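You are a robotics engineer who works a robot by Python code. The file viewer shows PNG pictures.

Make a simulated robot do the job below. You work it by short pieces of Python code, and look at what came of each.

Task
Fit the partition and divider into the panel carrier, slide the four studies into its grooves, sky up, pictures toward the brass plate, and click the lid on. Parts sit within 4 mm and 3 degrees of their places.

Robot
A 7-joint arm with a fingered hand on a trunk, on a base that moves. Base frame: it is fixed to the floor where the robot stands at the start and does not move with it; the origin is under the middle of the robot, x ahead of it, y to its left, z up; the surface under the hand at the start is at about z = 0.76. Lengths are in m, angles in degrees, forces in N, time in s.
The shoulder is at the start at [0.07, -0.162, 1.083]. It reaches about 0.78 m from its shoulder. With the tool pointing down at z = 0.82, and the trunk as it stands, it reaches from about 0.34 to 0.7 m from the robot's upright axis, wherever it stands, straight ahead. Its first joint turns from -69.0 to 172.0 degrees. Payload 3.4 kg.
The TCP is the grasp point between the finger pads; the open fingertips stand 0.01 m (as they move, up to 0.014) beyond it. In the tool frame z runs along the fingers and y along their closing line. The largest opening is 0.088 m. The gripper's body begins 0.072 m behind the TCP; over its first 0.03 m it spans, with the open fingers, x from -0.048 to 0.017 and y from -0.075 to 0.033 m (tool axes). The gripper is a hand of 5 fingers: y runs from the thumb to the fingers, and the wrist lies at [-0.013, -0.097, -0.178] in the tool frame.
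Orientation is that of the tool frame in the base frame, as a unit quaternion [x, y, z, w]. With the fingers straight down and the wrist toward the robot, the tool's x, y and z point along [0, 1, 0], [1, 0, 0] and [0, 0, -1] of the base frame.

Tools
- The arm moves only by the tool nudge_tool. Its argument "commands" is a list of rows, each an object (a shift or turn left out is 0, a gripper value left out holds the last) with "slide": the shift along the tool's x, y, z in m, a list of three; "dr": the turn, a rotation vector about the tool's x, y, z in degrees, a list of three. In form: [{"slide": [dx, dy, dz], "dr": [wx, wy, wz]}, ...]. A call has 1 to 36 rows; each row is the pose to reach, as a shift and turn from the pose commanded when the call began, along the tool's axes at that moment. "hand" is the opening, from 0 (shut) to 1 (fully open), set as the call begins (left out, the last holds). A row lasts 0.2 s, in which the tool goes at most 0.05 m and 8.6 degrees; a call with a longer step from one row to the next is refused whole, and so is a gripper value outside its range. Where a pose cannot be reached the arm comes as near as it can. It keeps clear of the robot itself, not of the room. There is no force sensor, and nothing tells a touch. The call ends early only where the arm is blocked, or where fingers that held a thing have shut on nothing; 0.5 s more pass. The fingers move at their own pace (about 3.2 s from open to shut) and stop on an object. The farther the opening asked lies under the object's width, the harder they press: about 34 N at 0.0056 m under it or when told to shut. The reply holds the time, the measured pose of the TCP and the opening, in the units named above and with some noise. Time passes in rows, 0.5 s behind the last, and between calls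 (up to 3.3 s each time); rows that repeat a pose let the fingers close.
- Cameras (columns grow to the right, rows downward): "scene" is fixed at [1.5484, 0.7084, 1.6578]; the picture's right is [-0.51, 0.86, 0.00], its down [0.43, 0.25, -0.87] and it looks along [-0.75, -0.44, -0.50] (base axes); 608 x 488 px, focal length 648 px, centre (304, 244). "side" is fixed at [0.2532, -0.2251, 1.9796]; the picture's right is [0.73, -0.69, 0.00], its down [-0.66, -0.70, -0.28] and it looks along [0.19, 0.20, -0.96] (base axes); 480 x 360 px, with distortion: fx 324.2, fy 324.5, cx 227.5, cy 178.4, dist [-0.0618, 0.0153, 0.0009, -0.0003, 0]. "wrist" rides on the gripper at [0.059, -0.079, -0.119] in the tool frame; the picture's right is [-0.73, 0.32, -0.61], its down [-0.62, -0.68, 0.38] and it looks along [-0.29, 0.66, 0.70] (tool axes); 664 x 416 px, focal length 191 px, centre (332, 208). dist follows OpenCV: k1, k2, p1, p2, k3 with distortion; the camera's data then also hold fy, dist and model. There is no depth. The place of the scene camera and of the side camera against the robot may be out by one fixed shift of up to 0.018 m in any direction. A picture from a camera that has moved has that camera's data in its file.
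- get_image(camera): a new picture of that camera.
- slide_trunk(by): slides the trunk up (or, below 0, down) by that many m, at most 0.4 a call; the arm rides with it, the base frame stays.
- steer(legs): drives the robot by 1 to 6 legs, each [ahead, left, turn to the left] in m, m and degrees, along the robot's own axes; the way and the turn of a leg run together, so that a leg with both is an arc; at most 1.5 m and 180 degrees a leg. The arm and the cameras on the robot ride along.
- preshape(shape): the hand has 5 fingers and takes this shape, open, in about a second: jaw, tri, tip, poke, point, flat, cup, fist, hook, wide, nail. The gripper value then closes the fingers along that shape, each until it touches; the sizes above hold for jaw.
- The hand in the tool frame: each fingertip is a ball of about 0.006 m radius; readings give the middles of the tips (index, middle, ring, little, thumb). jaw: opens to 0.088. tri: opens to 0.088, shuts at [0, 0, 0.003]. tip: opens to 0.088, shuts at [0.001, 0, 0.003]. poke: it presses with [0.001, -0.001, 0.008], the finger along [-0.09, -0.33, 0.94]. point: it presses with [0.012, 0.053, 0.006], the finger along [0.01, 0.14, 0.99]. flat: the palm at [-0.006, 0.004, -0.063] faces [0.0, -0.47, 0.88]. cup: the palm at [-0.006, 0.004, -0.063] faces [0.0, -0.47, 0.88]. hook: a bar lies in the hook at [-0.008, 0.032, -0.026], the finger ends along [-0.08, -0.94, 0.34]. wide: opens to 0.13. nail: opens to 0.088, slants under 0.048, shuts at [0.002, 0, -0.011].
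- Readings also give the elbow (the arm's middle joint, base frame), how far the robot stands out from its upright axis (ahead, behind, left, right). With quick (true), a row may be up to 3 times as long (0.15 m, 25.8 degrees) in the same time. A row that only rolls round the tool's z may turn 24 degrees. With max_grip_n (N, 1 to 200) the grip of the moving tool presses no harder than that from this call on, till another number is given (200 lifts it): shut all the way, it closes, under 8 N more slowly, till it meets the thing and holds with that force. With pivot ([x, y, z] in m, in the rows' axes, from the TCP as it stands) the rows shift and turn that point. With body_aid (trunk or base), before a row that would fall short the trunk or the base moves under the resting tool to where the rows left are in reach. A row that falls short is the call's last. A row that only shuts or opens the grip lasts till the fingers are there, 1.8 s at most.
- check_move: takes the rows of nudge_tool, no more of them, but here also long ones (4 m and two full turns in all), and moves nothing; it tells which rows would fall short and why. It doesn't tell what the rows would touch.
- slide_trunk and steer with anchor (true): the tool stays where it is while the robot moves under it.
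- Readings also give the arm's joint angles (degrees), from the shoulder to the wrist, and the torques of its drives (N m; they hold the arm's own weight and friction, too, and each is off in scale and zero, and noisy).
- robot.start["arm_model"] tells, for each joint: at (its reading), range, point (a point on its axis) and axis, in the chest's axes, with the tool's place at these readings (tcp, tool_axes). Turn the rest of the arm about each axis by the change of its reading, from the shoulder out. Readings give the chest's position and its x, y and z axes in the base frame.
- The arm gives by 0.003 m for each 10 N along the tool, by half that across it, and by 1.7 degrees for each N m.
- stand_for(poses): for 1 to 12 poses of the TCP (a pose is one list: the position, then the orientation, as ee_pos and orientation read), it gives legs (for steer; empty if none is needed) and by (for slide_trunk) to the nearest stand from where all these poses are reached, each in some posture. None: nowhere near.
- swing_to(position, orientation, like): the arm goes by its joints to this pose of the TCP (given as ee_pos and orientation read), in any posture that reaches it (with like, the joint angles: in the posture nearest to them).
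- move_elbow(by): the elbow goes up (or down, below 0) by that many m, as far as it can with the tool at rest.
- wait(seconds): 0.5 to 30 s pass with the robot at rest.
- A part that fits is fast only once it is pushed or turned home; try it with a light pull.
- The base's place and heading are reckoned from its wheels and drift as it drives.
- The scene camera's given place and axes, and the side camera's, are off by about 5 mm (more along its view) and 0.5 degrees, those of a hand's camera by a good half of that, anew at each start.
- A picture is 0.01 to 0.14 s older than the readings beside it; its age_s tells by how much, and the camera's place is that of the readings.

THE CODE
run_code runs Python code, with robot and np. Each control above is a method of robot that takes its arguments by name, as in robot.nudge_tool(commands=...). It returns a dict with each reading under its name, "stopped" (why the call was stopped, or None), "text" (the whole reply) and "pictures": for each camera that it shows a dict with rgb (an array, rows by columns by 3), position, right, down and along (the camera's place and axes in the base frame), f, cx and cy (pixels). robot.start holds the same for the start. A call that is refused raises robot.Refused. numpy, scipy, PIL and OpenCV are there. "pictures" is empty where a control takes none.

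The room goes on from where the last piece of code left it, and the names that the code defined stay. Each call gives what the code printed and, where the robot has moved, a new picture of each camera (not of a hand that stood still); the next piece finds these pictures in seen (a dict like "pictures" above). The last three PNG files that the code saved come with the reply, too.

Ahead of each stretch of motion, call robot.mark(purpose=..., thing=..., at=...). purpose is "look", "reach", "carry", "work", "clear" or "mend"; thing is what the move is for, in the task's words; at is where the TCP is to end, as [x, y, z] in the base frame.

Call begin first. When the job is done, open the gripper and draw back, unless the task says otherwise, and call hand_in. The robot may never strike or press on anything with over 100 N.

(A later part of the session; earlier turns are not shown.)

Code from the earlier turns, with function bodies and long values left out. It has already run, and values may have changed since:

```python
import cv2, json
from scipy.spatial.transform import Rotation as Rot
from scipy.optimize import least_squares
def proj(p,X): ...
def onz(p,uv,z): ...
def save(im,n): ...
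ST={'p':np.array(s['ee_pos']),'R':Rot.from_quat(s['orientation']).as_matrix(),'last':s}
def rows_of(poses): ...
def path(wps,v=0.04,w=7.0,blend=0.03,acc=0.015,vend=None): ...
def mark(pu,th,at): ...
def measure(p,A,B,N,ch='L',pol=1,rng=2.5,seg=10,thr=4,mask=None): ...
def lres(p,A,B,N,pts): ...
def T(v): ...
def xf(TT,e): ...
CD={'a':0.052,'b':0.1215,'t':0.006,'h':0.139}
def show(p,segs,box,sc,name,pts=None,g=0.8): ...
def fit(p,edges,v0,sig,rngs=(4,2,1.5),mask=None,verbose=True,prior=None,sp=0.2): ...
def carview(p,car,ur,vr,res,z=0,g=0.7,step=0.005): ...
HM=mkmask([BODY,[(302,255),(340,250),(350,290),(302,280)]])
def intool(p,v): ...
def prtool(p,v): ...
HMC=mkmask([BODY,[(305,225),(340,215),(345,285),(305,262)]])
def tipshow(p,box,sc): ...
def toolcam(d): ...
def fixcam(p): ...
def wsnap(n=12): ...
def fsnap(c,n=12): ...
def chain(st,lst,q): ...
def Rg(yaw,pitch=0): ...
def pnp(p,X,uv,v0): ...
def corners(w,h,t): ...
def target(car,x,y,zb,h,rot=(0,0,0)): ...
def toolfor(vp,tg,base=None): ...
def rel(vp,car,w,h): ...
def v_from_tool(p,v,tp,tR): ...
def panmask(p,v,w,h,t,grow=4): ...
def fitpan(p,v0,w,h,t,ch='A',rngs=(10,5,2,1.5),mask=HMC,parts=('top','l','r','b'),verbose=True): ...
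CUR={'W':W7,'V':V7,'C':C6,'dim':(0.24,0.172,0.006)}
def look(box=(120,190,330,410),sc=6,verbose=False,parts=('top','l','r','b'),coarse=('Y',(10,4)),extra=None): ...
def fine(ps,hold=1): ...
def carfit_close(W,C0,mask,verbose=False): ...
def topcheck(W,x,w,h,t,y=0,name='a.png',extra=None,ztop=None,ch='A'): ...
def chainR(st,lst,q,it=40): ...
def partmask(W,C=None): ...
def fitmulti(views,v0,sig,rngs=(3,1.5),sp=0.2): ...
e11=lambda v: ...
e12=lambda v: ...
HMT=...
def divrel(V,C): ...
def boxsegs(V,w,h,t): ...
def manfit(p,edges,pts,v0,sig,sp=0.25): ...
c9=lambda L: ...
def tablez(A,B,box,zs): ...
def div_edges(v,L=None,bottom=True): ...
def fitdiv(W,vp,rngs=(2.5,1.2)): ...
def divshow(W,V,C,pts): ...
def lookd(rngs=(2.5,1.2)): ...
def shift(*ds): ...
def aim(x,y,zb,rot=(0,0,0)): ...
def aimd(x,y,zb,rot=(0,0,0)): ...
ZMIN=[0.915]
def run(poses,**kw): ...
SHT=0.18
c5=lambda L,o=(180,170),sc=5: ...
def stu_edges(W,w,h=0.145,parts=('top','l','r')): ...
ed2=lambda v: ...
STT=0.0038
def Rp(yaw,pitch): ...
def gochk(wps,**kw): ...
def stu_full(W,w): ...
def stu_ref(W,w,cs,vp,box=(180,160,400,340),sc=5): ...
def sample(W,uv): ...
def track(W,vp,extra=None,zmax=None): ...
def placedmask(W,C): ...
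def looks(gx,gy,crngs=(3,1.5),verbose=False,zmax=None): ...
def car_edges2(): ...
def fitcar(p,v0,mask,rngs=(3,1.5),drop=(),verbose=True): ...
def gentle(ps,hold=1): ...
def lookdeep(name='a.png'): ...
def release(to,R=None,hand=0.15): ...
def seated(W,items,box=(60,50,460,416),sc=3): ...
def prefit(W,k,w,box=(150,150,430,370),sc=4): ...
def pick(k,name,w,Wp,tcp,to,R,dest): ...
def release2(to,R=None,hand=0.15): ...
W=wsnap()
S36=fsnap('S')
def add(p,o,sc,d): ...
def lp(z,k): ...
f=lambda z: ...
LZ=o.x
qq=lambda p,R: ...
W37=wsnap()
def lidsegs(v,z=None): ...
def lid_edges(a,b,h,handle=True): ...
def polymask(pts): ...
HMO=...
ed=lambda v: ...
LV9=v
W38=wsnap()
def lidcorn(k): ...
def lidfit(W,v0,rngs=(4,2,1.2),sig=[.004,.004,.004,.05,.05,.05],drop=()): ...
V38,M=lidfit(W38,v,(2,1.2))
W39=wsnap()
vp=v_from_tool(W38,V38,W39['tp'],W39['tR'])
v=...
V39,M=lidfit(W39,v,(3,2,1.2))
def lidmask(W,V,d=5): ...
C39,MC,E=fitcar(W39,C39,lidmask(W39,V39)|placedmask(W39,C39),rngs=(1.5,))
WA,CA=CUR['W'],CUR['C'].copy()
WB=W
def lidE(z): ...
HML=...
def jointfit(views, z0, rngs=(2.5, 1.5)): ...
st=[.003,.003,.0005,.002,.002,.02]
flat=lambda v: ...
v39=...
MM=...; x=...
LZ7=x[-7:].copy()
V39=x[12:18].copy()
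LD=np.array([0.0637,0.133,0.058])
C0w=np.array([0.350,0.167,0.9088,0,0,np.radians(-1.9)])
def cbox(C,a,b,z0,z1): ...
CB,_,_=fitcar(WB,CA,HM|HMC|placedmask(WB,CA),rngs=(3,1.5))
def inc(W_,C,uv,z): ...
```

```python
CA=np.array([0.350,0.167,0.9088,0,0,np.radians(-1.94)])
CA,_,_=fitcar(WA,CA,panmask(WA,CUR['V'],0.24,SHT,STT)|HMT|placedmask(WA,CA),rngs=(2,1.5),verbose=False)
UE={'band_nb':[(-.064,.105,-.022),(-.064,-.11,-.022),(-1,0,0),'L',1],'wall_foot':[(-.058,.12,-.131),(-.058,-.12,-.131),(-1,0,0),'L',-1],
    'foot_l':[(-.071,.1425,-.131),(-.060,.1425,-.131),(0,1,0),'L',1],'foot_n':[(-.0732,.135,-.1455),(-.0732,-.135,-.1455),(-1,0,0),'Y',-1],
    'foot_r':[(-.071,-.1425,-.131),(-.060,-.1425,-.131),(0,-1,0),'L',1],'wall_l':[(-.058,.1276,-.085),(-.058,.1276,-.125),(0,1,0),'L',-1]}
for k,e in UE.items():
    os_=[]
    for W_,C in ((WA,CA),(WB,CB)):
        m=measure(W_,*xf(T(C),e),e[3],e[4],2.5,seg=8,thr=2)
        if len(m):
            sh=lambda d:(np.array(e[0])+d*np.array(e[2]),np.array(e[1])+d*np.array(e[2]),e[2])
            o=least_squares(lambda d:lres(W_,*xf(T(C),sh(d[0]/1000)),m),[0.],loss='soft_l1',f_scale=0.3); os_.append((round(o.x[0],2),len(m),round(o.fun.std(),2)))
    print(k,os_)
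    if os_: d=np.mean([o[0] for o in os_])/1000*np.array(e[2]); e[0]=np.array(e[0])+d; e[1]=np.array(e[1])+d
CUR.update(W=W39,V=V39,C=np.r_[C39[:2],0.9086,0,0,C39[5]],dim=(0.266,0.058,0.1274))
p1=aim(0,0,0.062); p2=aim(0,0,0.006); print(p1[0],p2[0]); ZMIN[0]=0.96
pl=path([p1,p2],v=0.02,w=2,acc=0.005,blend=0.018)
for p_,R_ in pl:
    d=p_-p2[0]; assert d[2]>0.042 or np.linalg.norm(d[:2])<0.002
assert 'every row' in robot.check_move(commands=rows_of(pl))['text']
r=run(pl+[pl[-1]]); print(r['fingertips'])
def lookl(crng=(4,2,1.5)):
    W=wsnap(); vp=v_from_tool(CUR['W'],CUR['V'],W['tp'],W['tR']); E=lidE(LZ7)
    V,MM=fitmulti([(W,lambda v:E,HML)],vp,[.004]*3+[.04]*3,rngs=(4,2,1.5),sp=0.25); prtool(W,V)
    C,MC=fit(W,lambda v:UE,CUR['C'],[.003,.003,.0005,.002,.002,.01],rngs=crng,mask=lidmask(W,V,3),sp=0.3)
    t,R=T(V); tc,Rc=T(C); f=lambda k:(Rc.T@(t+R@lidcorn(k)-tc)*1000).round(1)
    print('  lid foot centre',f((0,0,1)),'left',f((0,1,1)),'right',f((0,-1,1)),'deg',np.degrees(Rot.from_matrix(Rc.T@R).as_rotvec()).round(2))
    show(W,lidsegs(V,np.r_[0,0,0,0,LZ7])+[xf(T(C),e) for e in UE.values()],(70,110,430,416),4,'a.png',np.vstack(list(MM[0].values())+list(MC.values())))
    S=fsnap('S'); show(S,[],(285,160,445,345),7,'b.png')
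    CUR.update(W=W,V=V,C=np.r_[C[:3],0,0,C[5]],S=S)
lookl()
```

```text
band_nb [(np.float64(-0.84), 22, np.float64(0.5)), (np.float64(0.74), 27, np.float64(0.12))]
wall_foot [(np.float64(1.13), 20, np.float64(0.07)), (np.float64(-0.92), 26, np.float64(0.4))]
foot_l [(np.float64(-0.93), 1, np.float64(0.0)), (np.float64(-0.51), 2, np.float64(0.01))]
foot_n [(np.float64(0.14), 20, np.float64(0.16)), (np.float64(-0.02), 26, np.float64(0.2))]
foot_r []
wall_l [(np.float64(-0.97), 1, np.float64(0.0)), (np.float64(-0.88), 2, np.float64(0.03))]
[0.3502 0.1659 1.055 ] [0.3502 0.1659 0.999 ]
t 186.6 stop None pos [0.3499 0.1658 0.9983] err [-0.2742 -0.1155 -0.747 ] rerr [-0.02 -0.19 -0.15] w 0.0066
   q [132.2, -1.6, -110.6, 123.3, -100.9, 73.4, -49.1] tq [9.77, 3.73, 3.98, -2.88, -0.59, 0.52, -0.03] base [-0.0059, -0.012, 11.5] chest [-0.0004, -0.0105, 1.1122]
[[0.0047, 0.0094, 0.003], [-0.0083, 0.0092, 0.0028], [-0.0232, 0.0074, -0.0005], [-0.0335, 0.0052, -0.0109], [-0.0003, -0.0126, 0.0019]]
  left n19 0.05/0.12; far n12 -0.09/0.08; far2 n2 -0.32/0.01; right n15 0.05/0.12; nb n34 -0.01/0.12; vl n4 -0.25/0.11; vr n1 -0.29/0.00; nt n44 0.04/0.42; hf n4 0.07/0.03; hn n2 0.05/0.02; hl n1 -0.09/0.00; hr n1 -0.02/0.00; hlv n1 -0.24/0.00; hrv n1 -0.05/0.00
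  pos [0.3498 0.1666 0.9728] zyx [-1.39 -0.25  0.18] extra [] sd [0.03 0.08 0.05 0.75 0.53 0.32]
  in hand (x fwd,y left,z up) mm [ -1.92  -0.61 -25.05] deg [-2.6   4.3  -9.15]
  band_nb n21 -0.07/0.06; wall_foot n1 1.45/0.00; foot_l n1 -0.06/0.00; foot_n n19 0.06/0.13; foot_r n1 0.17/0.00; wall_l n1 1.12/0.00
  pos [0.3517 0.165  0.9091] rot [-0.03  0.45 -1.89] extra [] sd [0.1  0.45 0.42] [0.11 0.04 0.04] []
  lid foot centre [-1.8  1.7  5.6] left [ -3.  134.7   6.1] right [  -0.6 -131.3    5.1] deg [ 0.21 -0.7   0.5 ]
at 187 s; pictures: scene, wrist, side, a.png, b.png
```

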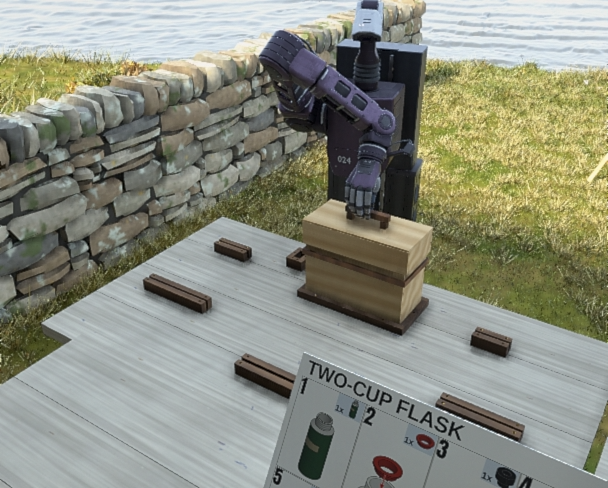

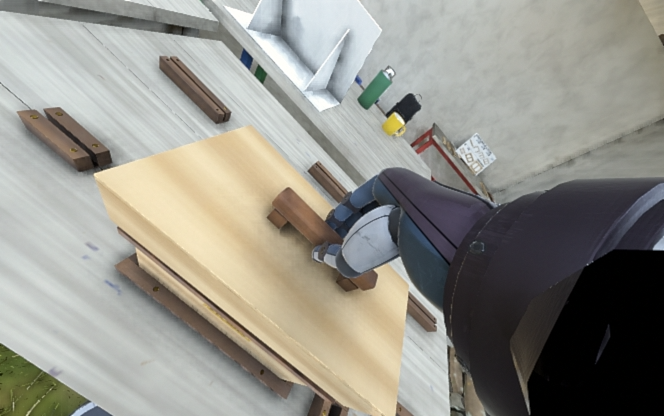

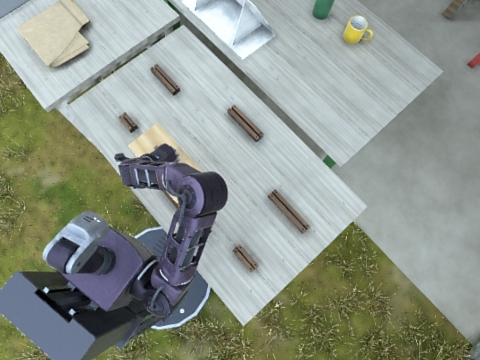

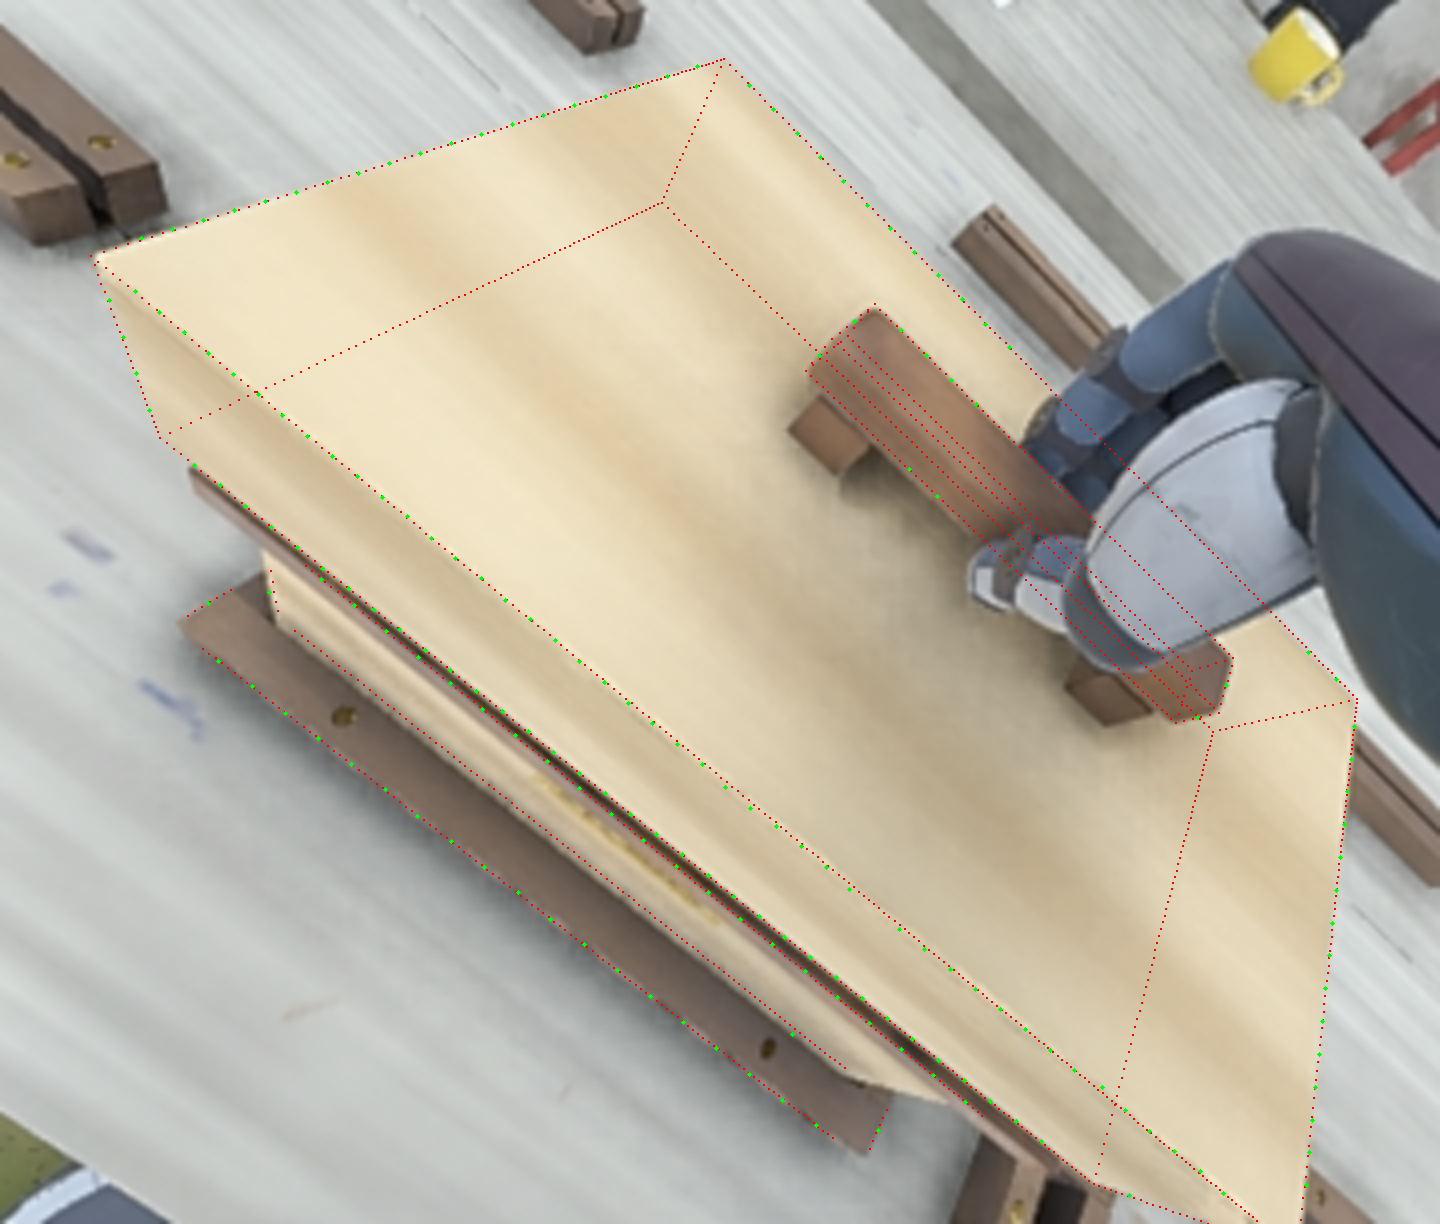

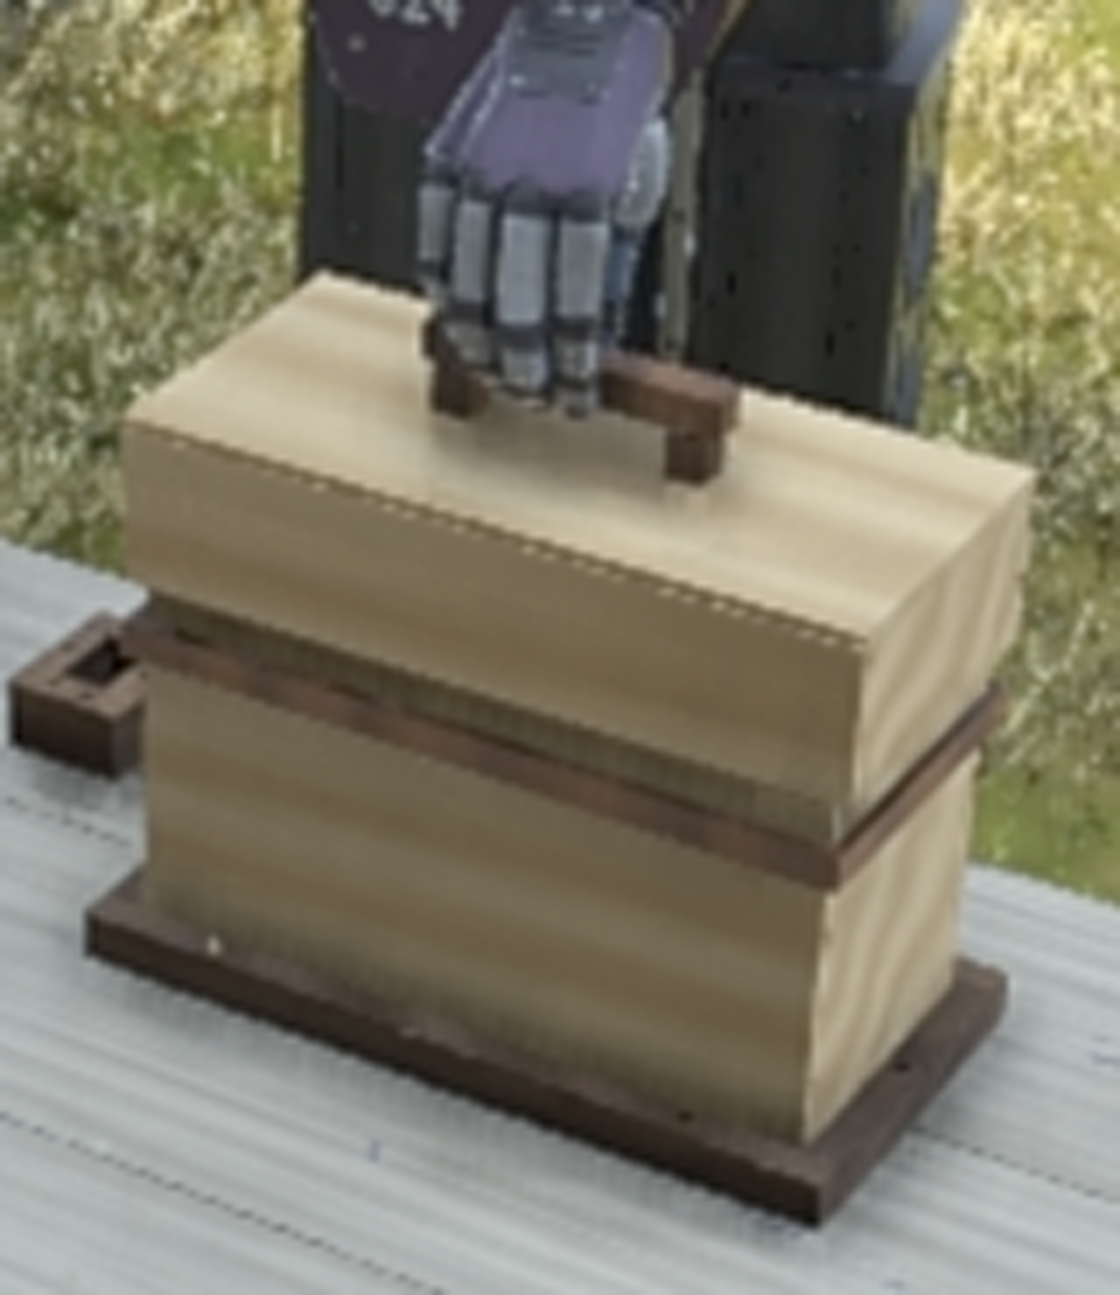

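```python
W40=CUR['W']; V40=CUR['V']; S40=CUR['S']
UE={'band_nb':[(-.064,.105,-.022),(-.064,-.10,-.022),(-1,0,0),'Y',1],'wall_foot':[(-.058,.12,-.131),(-.058,-.12,-.131),(-1,0,0),'L',-1],
    'foot_l':[(-.071,.1425,-.131),(-.060,.1425,-.131),(0,1,0),'L',1],'foot_n':[(-.0732,.135,-.1455),(-.0732,-.135,-.1455),(-1,0,0),'Y',-1],
    'wall_l':[(-.058,.1276,-.085),(-.058,.1276,-.125),(0,1,0),'L',-1]}
Cp=np.r_[C39[:2],0.9086,0,0,C39[5]]
def offs(W_,C,e,rg=3):
    m=measure(W_,*xf(T(C),e),e[3],e[4],rg,seg=8,thr=2)
    if not len(m): return None
    sh=lambda d:(np.array(e[0])+d*np.array(e[2]),np.array(e[1])+d*np.array(e[2]),e[2])
    o=least_squares(lambda d:lres(W_,*xf(T(C),sh(d[0]/1000)),m),[0.],loss='soft_l1',f_scale=0.3); return (float(round(o.x[0],2)),len(m),float(round(o.fun.std(),2)))
X=dict(UE,foot_r=[(-.071,-.1425,-.131),(-.060,-.1425,-.131),(0,-1,0),'L',1],wall_r=[(-.058,-.1276,-.105),(-.058,-.1276,-.128),(0,-1,0),'L',-1])
for k in ('band_nb','foot_n','wall_foot'):
    e=UE[k]; X[k+'_L']=[e[0],(e[0][0],0.05,e[0][2])]+e[2:]; X[k+'_R']=[(e[0][0],-0.03,e[0][2]),e[1]]+e[2:]
for k,e in X.items(): print(k,offs(WA,CA,e),offs(WB,CB,e),offs(W40,Cp,e))
print('screws',inc(W40,Cp,np.array((344,716))/4+(70,110),-0.1305),inc(W40,Cp,np.array((768,1048))/4+(70,110),-0.1305),'ref',inc(WB,CB,np.array((281,711))/4+(20,100),-0.1305),inc(WA,CA,np.array((256,527))/5+(40,200),-0.1305))
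print('band nl',inc(W40,Cp,np.array((187,468))/4+(70,110),-0.012),'ref',inc(WB,CB,np.array((87,217))/4+(20,100),-0.012))
ims=[]
for W_,C in ((WB,CB),(W40,Cp)):
    ims.append(np.hstack([carview(W_,C,(u-0.03,u+0.03),(0.05,0.08),0.0001,-0.012,g=0.8) for u in (-0.115,0.115)]))
save(np.vstack(ims),'a.png')
```

```text
band_nb (0.48, 13, 0.09) (0.68, 31, 0.46) (-0.49, 22, 0.46)
wall_foot (1.13, 20, 0.07) (-0.92, 26, 0.38) (-0.05, 21, 0.14)
foot_l (-0.93, 1, 0.0) (-0.51, 2, 0.01) (-0.52, 1, 0.0)
foot_n (0.14, 20, 0.17) (-0.02, 26, 0.19) (-1.57, 24, 0.16)
wall_l (-0.97, 1, 0.0) (-0.88, 2, 0.03) (-2.27, 1, 0.0)
foot_r None None (0.96, 1, 0.0)
wall_r None None (-6.77, 1, 0.0)
band_nb_L (0.46, 5, 0.09) (0.64, 12, 0.2) (-0.34, 7, 0.2)
band_nb_R (0.53, 2, 0.03) (0.56, 3, 0.03) (-0.98, 6, 0.4)
foot_n_L (0.09, 8, 0.15) (-0.06, 12, 0.15) (-1.46, 8, 0.14)
foot_n_R (0.26, 3, 0.1) (0.08, 3, 0.06) (-1.67, 8, 0.18)
wall_foot_L (1.1, 7, 0.05) (-0.94, 9, 0.32) (0.08, 7, 0.05)
wall_foot_R (1.18, 5, 0.04) (-0.59, 5, 0.17) (-0.24, 7, 0.06)
screws [ -65.3   89.5 -130.5] [ -64.7  -90.6 -130.5] ref [ -66.6   89.6 -130.5] [ -66.3   89.4 -130.5]
band nl [-63.  132.9 -12. ] ref [-64.1 131.8 -12. ]
at 187 s; pictures: a.png
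```

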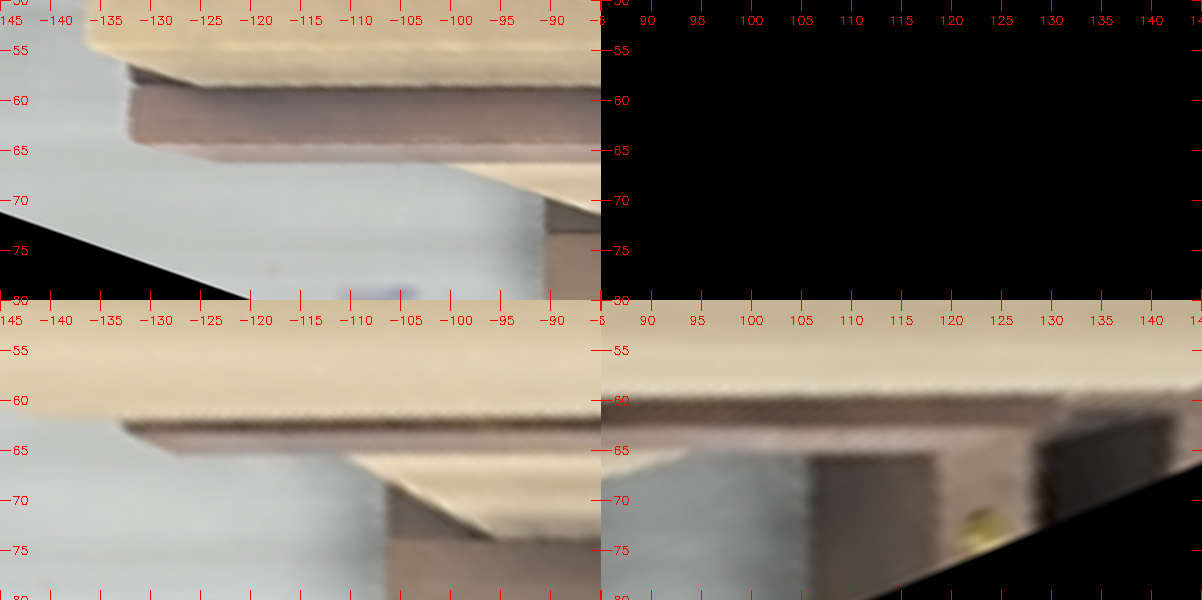

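```python
C40=np.array([0.3501,0.1654,0.9086,0,0,np.radians(-1.85)])
def scE_car():
    a,b=0.058,0.1274; A,B=0.073,0.1424
    return {'v_fr':((a,-b,-.07),(a,-b,-.118),(0,-1,0),'L',1),'v_fl':((a,b,-.035),(a,b,-.125),(0,1,0),'L',1),'v_nl':((-a,b,-.09),(-a,b,-.12),(0,1,0),'Y',-1),'v_frY':((a,-b,-.07),(a,-b,-.118),(0,-1,0),'Y',-1),
      'f_far':((A,B-.005,-.1455),(A,-B+.005,-.1455),(1,0,0),'L',1),'f_left':((A-.005,B,-.1455),(-A+.005,B,-.1455),(0,1,0),'L',1),
      'f_v1':((A,-B,-.132),(A,-B,-.1445),(0,-1,0),'L',1),'f_v2':((-A,B,-.132),(-A,B,-.1445),(0,1,0),'L',1),
      'b_far':((.064,.125,-.022),(.064,-.115,-.022),(1,0,0),'L',1),'b_left':((.058,.133,-.022),(-.045,.133,-.022),(0,1,0),'L',1)}
def scE_lid():
    a,b,h=LD
    return {'v_fr':((a,-b,-.003),(a,-b,-h+.003),(0,-1,0),'RG',-1),'v_fl':((a,b,-.003),(a,b,-h+.003),(0,1,0),'L',1),'v_nl':((-a,b,-.003),(-a,b,-h+.003),(0,1,0),'RG',-1),
      't_far':((a,b-.005,0),(a,-b+.005,0),(1,0,0),'L',-1),'t_right':((a-.005,-b,0),(-a+.005,-b,0),(0,-1,0),'L',-1),'t_near':((-a,b-.005,0),(-a,0.04,0),(-1,0,0),'L',-1),'t_near2':((-a,-b+.003,0),(-a,-0.095,0),(-1,0,0),'L',-1),
      'b_far':((a,b-.005,-h),(a,-b+.015,-h),(1,0,0),'L',-1),'b_left':((a-.03,b,-h),(-a+.02,b,-h),(0,1,0),'L',-1)}
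def pxoff(S,V,E,rg=2.5):
    out={}
    for k,e in E.items():
        A,B,N=xf(T(V),e); m=measure(S,A,B,N,e[3],e[4],rg,seg=12,thr=1.5)
        if len(m):
            uv=proj(S,[A,B]); d=(uv[1]-uv[0]); d/=np.linalg.norm(d); n=np.array([-d[1],d[0]])
            if abs(n[0])>0.9: n*=np.sign(n[0])
            else: n*=np.sign(n[1])
            r=(m-uv[0])@n; out[k]=(float(np.median(r).round(2)),len(r),float(r.std().round(2)))
    return out
print('car',pxoff(S40,C40,scE_car())); print('lid',pxoff(S40,V40,scE_lid()))
sg=boxsegs(V40,2*LD[1],LD[2],2*LD[0])+cbox(C40,.064,.133,-.012,-.022)+cbox(C40,.058,.1274,-.022,-.131)+cbox(C40,.073,.1424,-.131,-.1455)
save(np.hstack([show(S40,sg,b_,16,None) for b_ in [(294,215,320,280),(392,240,418,305),(416,215,442,280)]]),'a.png')
save(np.hstack([show(S40,[],b_,16,None) for b_ in [(294,215,320,280),(392,240,418,305),(416,215,442,280)]]),'b.png')
```

```text
car {'v_fr': (1.28, 1, 0.0), 'v_fl': (0.31, 2, 0.02), 'v_nl': (0.65, 1, 0.0), 'v_frY': (1.1, 1, 0.0), 'f_far': (0.48, 9, 0.13), 'f_left': (0.97, 3, 0.06), 'f_v1': (1.16, 1, 0.0), 'f_v2': (0.65, 1, 0.0), 'b_far': (1.39, 8, 0.16), 'b_left': (1.53, 2, 0.02)}
lid {'v_fr': (-0.02, 1, 0.0), 'v_fl': (0.07, 1, 0.0), 'v_nl': (0.76, 1, 0.0), 't_far': (-0.35, 8, 0.07), 't_right': (-0.39, 2, 0.11), 't_near': (-1.03, 3, 0.08), 't_near2': (-1.17, 1, 0.0), 'b_far': (0.97, 8, 0.06)}
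at 187 s; pictures: a.png, b.png
```

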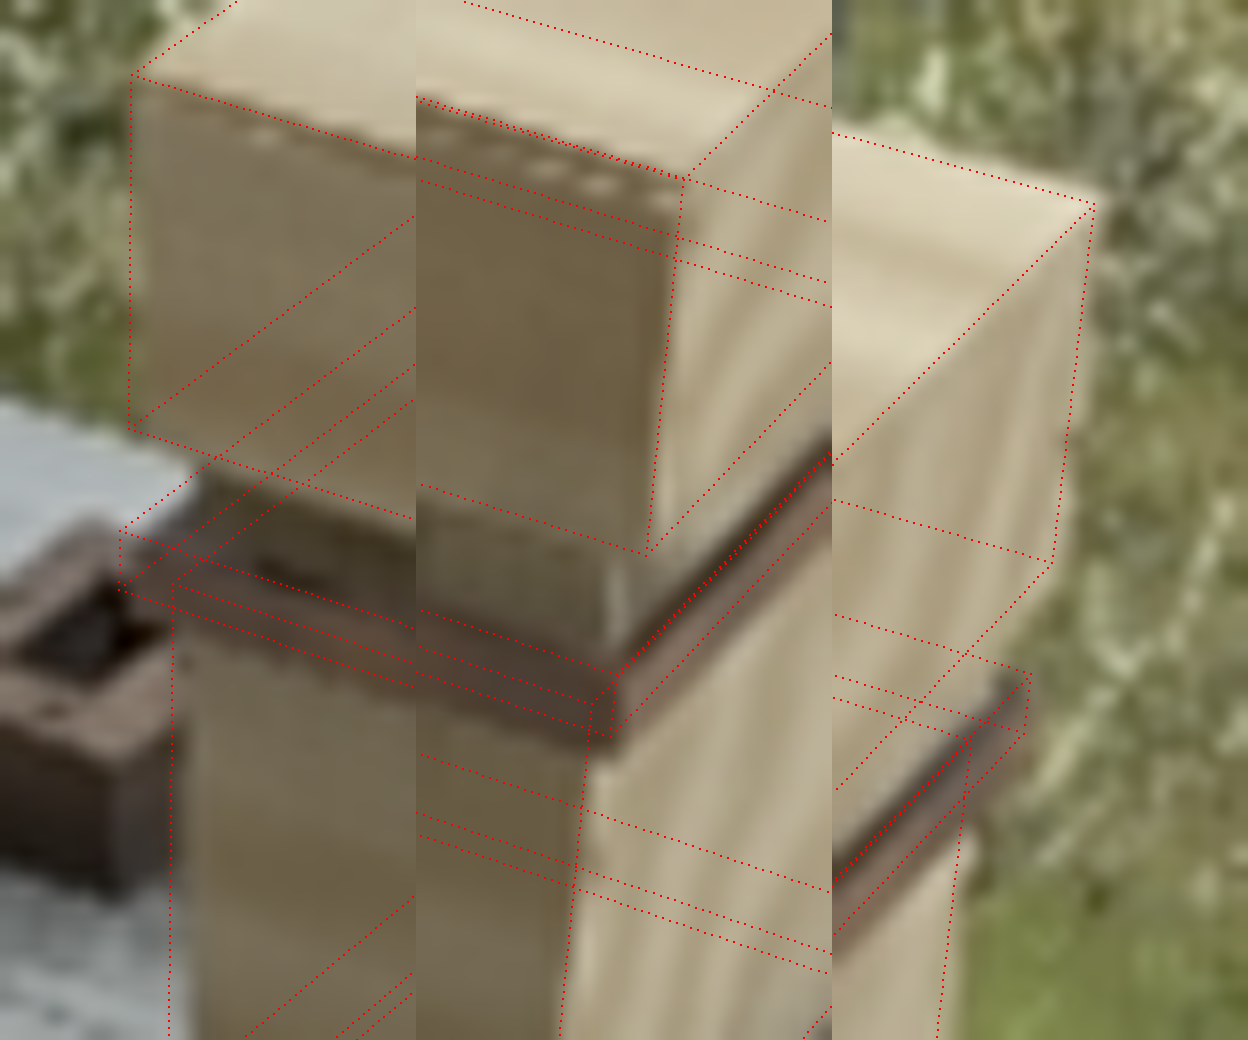

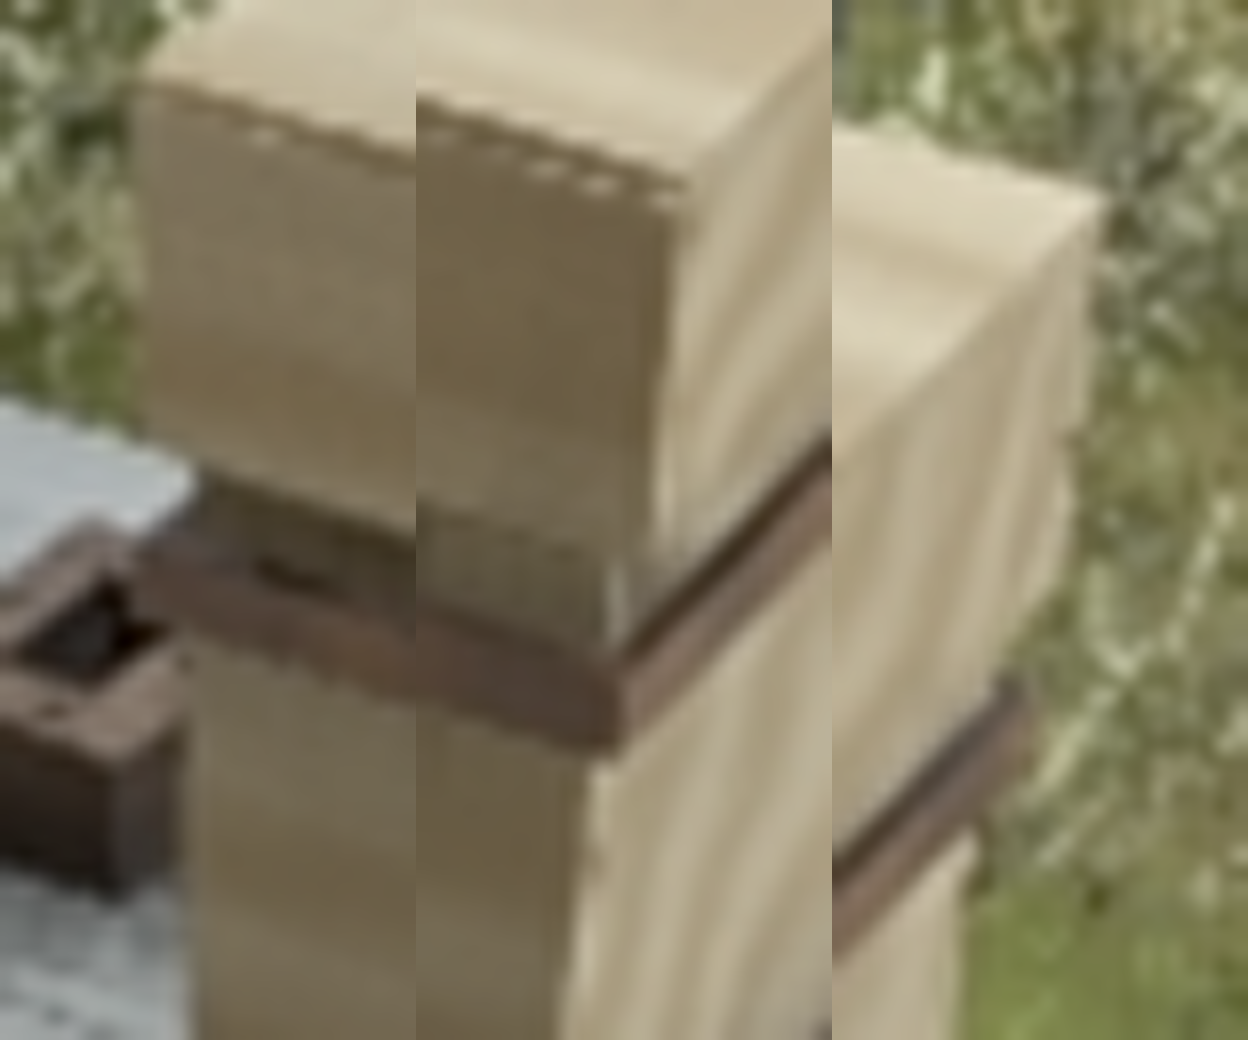

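```python
LD[2]=0.060
UE={'band_nb':[(-.0646,.105,-.022),(-.0646,-.085,-.022),(-1,0,0),'Y',1],
    'foot_l':[(-.071,.1422,-.131),(-.060,.1422,-.131),(0,1,0),'L',1],'foot_r':[(-.071,-.1430,-.131),(-.060,-.1430,-.131),(0,-1,0),'L',1],'foot_n':[(-.0732,.135,-.1455),(-.0732,-.135,-.1455),(-1,0,0),'Y',-1]}
CUR.update(C=C40+[0,0.0003,0,0,0,0],dim=(0.266,0.060,0.1274))
pl=[aim(0,0,z,(0.05,-0.1,0.05)) for z in (0.003,0.0015,0.0,-0.002,-0.004)]; print([(p-ST['p']).round(4) for p,R in pl])
r=run(pl); print(r['fingertips'])
lookl((2,1.5)); print('lid',pxoff(CUR['S'],CUR['V'],scE_lid()))
```

```text
[array([ 0.0003, -0.0009, -0.0012]), array([ 0.0003, -0.0009, -0.0027]), array([ 0.0003, -0.0009, -0.0042]), array([ 0.0003, -0.0009, -0.0062]), array([ 0.0003, -0.0009, -0.0082])]
t 188.1 stop None pos [0.3504 0.1656 0.9899] err [-0.0819  0.5828 -0.9799] rerr [ 0.11 -0.34  0.27] w 0.0063
   q [131.3, -2.0, -111.5, 123.9, -102.3, 73.3, -47.7] tq [9.37, 3.71, 3.52, -2.5, -0.66, 0.47, 0.1] base [-0.0059, -0.012, 11.5] chest [-0.0006, -0.0105, 1.1123]
[[0.0047, 0.0094, 0.003], [-0.0078, 0.0075, 0.0022], [-0.0232, 0.0074, -0.0005], [-0.035, 0.005, -0.011], [0.0013, -0.0125, 0.0022]]
  left n19 0.05/0.08; far n12 -0.12/0.08; far2 n2 -0.32/0.01; right n15 0.03/0.13; nb n35 -0.02/0.14; vl n4 -0.17/0.11; vr n1 -0.20/0.00; nt n42 0.03/0.44; hf n4 0.05/0.04; hn n1 0.15/0.00; hl n1 -0.05/0.00; hr n1 -0.03/0.00; hlv n1 -0.40/0.00; hrv n1 0.00/0.00
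  pos [0.35   0.1653 0.9644] zyx [-1.65 -0.91  0.08] extra [] sd [0.03 0.08 0.05 0.77 0.55 0.32]
  in hand (x fwd,y left,z up) mm [ -2.02  -0.72 -25.11] deg [-2.79  3.7  -9.35]
  band_nb n17 0.14/0.34; foot_l n1 0.06/0.00; foot_r n1 0.09/0.00; foot_n n20 -0.07/0.14
  pos [0.3502 0.1654 0.9086] rot [-0.02 -0.2  -1.94] extra [] sd [0.1  0.46 0.41] [0.11 0.04 0.04] []
  lid foot centre [ 0.8 -0.1 -4.2] left [  0.1 132.9  -4. ] right [   1.5 -133.1   -4.4] deg [ 0.1  -0.72  0.29]
lid {'v_fr': (0.44, 1, 0.0), 'v_fl': (0.25, 1, 0.0), 'v_nl': (1.04, 1, 0.0), 't_far': (-0.38, 8, 0.02), 't_right': (-0.09, 2, 0.03), 't_near': (-1.12, 3, 0.08), 't_near2': (-1.05, 1, 0.0), 'b_far': (0.34, 8, 0.02), 'b_left': (0.96, 1, 0.0)}
at 188 s; pictures: scene, wrist, side, a.png, b.png
```

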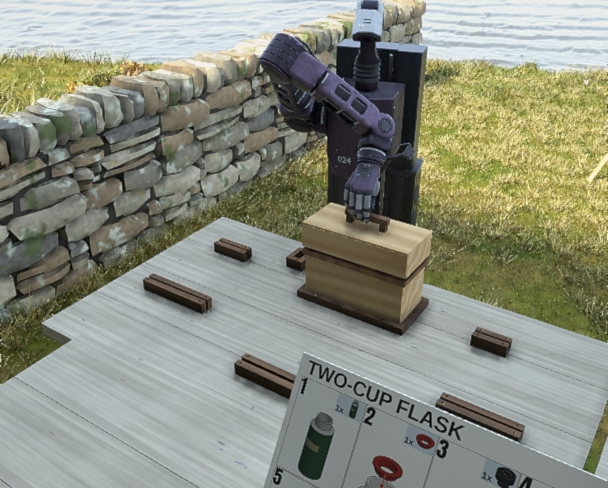

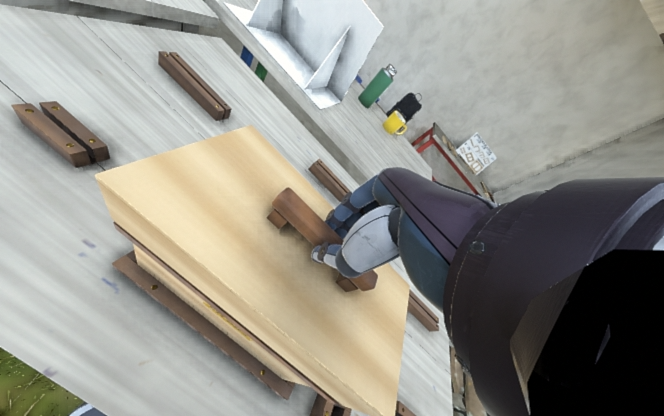

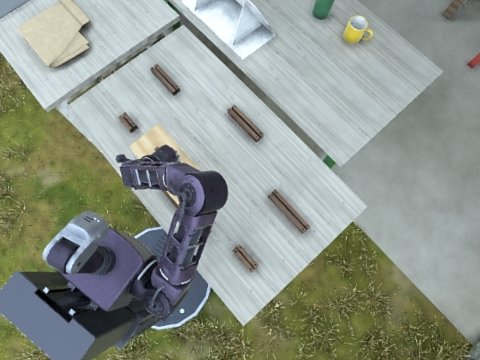

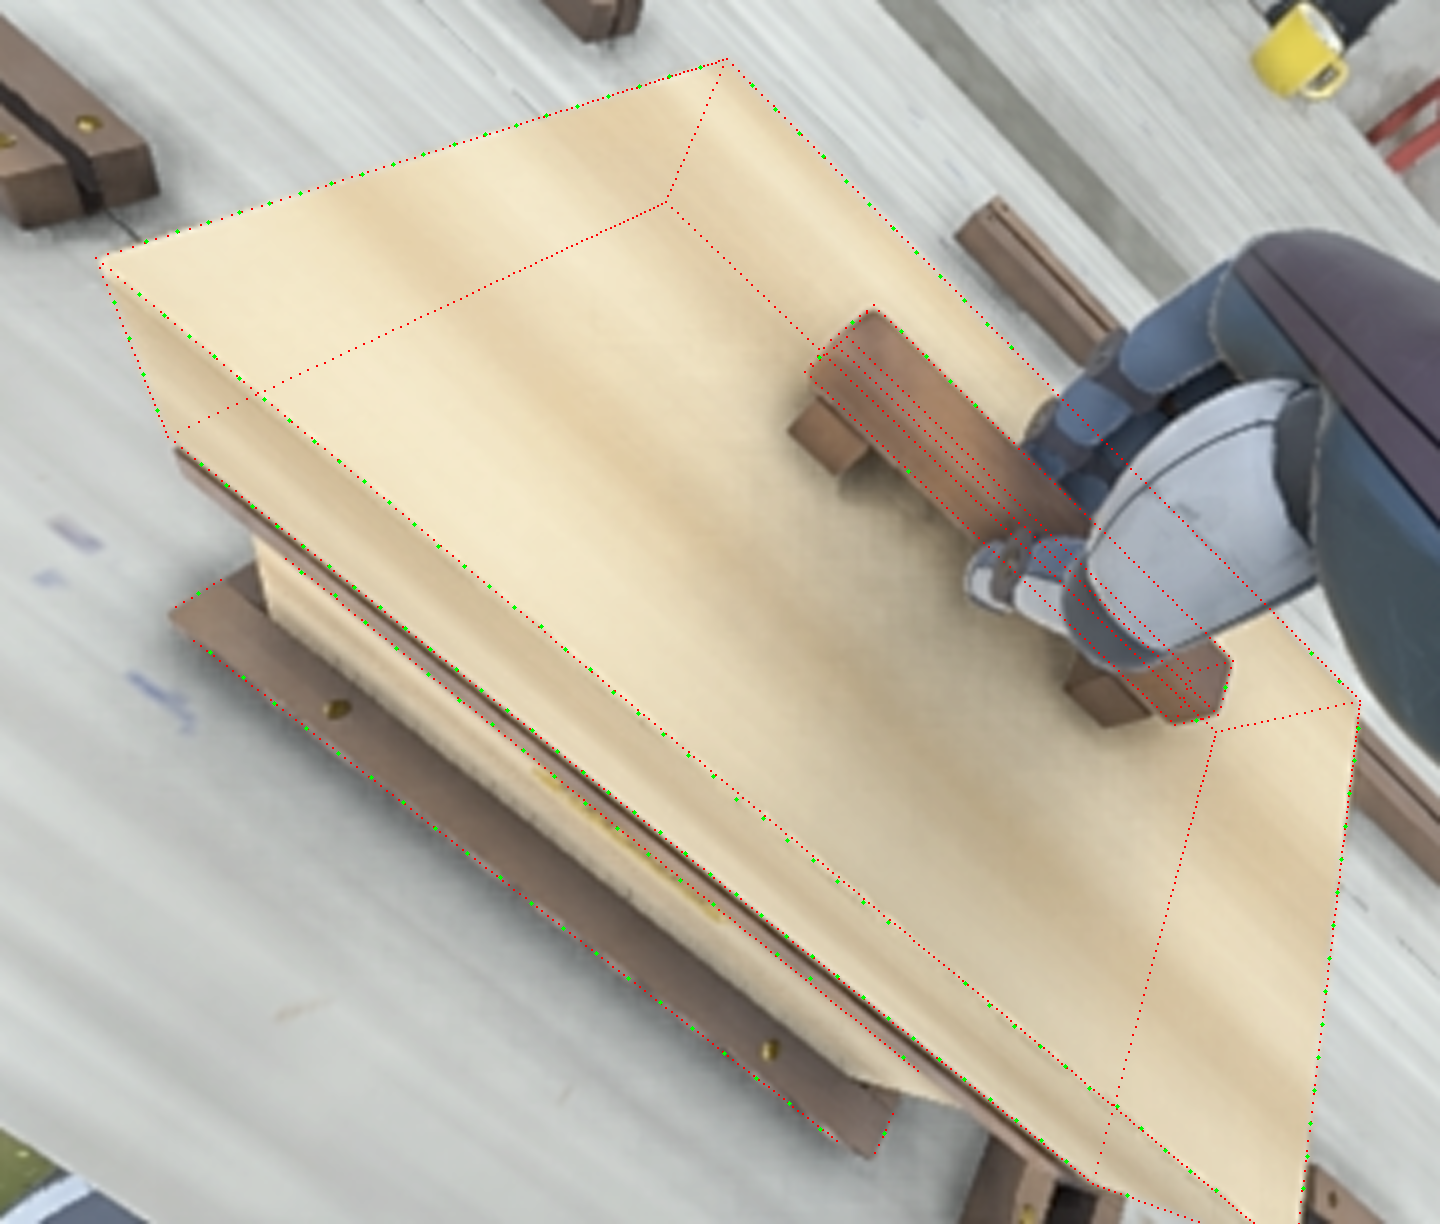

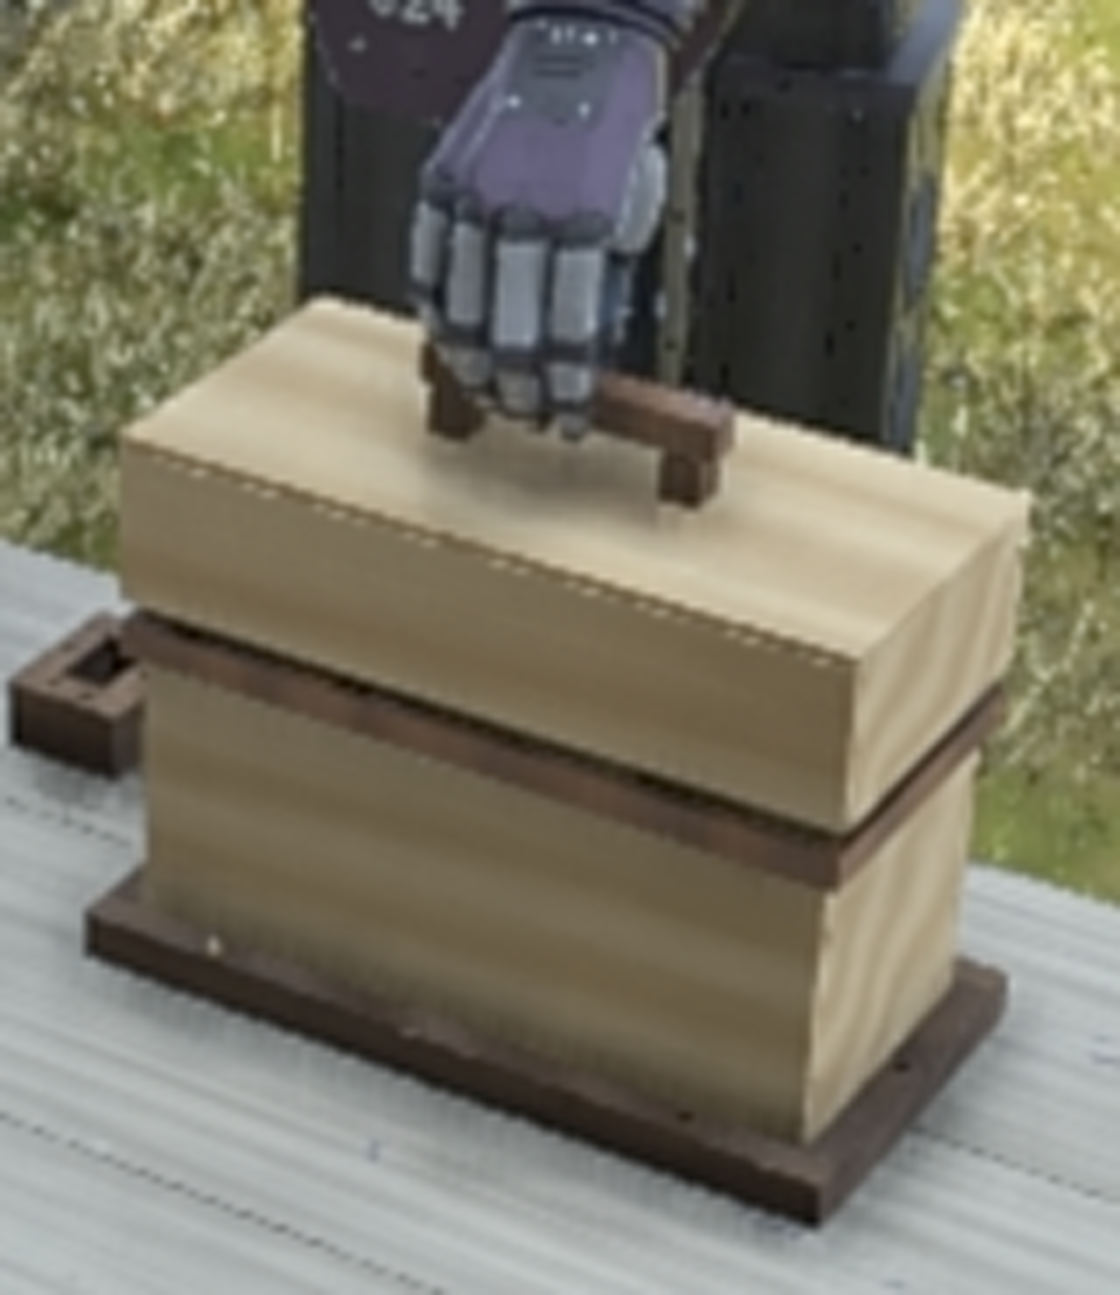

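```python
pl=[aim(0.0003,0,z,(0.05,-0.3,0.1)) for z in (-0.006,-0.0085,-0.011,-0.0135,-0.016,-0.018,-0.019)]
mark('work','lid',aim(0,0,-0.013)[0])
r=run(pl); print(r['fingertips'])
lookl((2,1.5)); print('lid',pxoff(CUR['S'],CUR['V'],scE_lid()))
```

```text
t 189.7 stop None pos [0.3514 0.1639 0.9817] err [ 0.4954 -1.2006  5.6242] rerr [ 0.02 -0.55  0.22] w 0.0064
   q [126.9, -1.3, -109.9, 123.5, -104.3, 77.0, -48.1] tq [4.83, 0.59, 0.88, 0.54, 1.17, -0.66, -0.12] base [-0.0058, -0.012, 11.5] chest [-0.0026, -0.0092, 1.1128]
[[0.0047, 0.0094, 0.003], [-0.0078, 0.0075, 0.0022], [-0.0232, 0.0074, -0.0005], [-0.035, 0.005, -0.011], [0.0013, -0.0125, 0.0022]]
  left n19 0.05/0.06; far n12 -0.05/0.05; far2 n2 -0.15/0.03; right n15 0.01/0.14; nb n20 0.01/0.40; vl n4 -0.31/0.06; vr n1 -0.18/0.00; nt n44 0.02/0.36; hf n4 0.03/0.02; hn n1 0.16/0.00; hl n1 0.01/0.00; hr n1 -0.06/0.00; hlv n1 -0.11/0.00; hrv n1 -0.11/0.00
  pos [0.3501 0.1647 0.9578] zyx [-2.09 -0.16 -0.07] extra [] sd [0.03 0.07 0.05 0.73 0.63 0.35]
  in hand (x fwd,y left,z up) mm [ -2.02  -0.59 -24.08] deg [-2.75  3.99 -9.56]
  band_nb n15 0.03/0.13; foot_l n1 0.10/0.00; foot_r n1 0.15/0.00; foot_n n20 -0.07/0.17
  pos [0.35   0.1647 0.9086] rot [-0.02 -0.28 -1.91] extra [] sd [0.1  0.46 0.41] [0.11 0.04 0.04] []
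  lid foot centre [  0.2  -0.  -10.8] left [  0.6 133.  -10.9] right [  -0.2 -133.   -10.7] deg [-0.05  0.11 -0.19]
lid {'v_fr': (0.07, 1, 0.0), 'v_fl': (0.64, 1, 0.0), 'v_nl': (1.25, 1, 0.0), 't_far': (-0.43, 8, 0.03), 't_right': (-0.09, 2, 0.09), 't_near': (-1.12, 3, 0.06), 't_near2': (-1.09, 1, 0.0), 'b_far': (0.15, 8, 0.1), 'b_left': (1.0, 1, 0.0)}
at 190 s; pictures: scene, wrist, side, a.png, b.png
```

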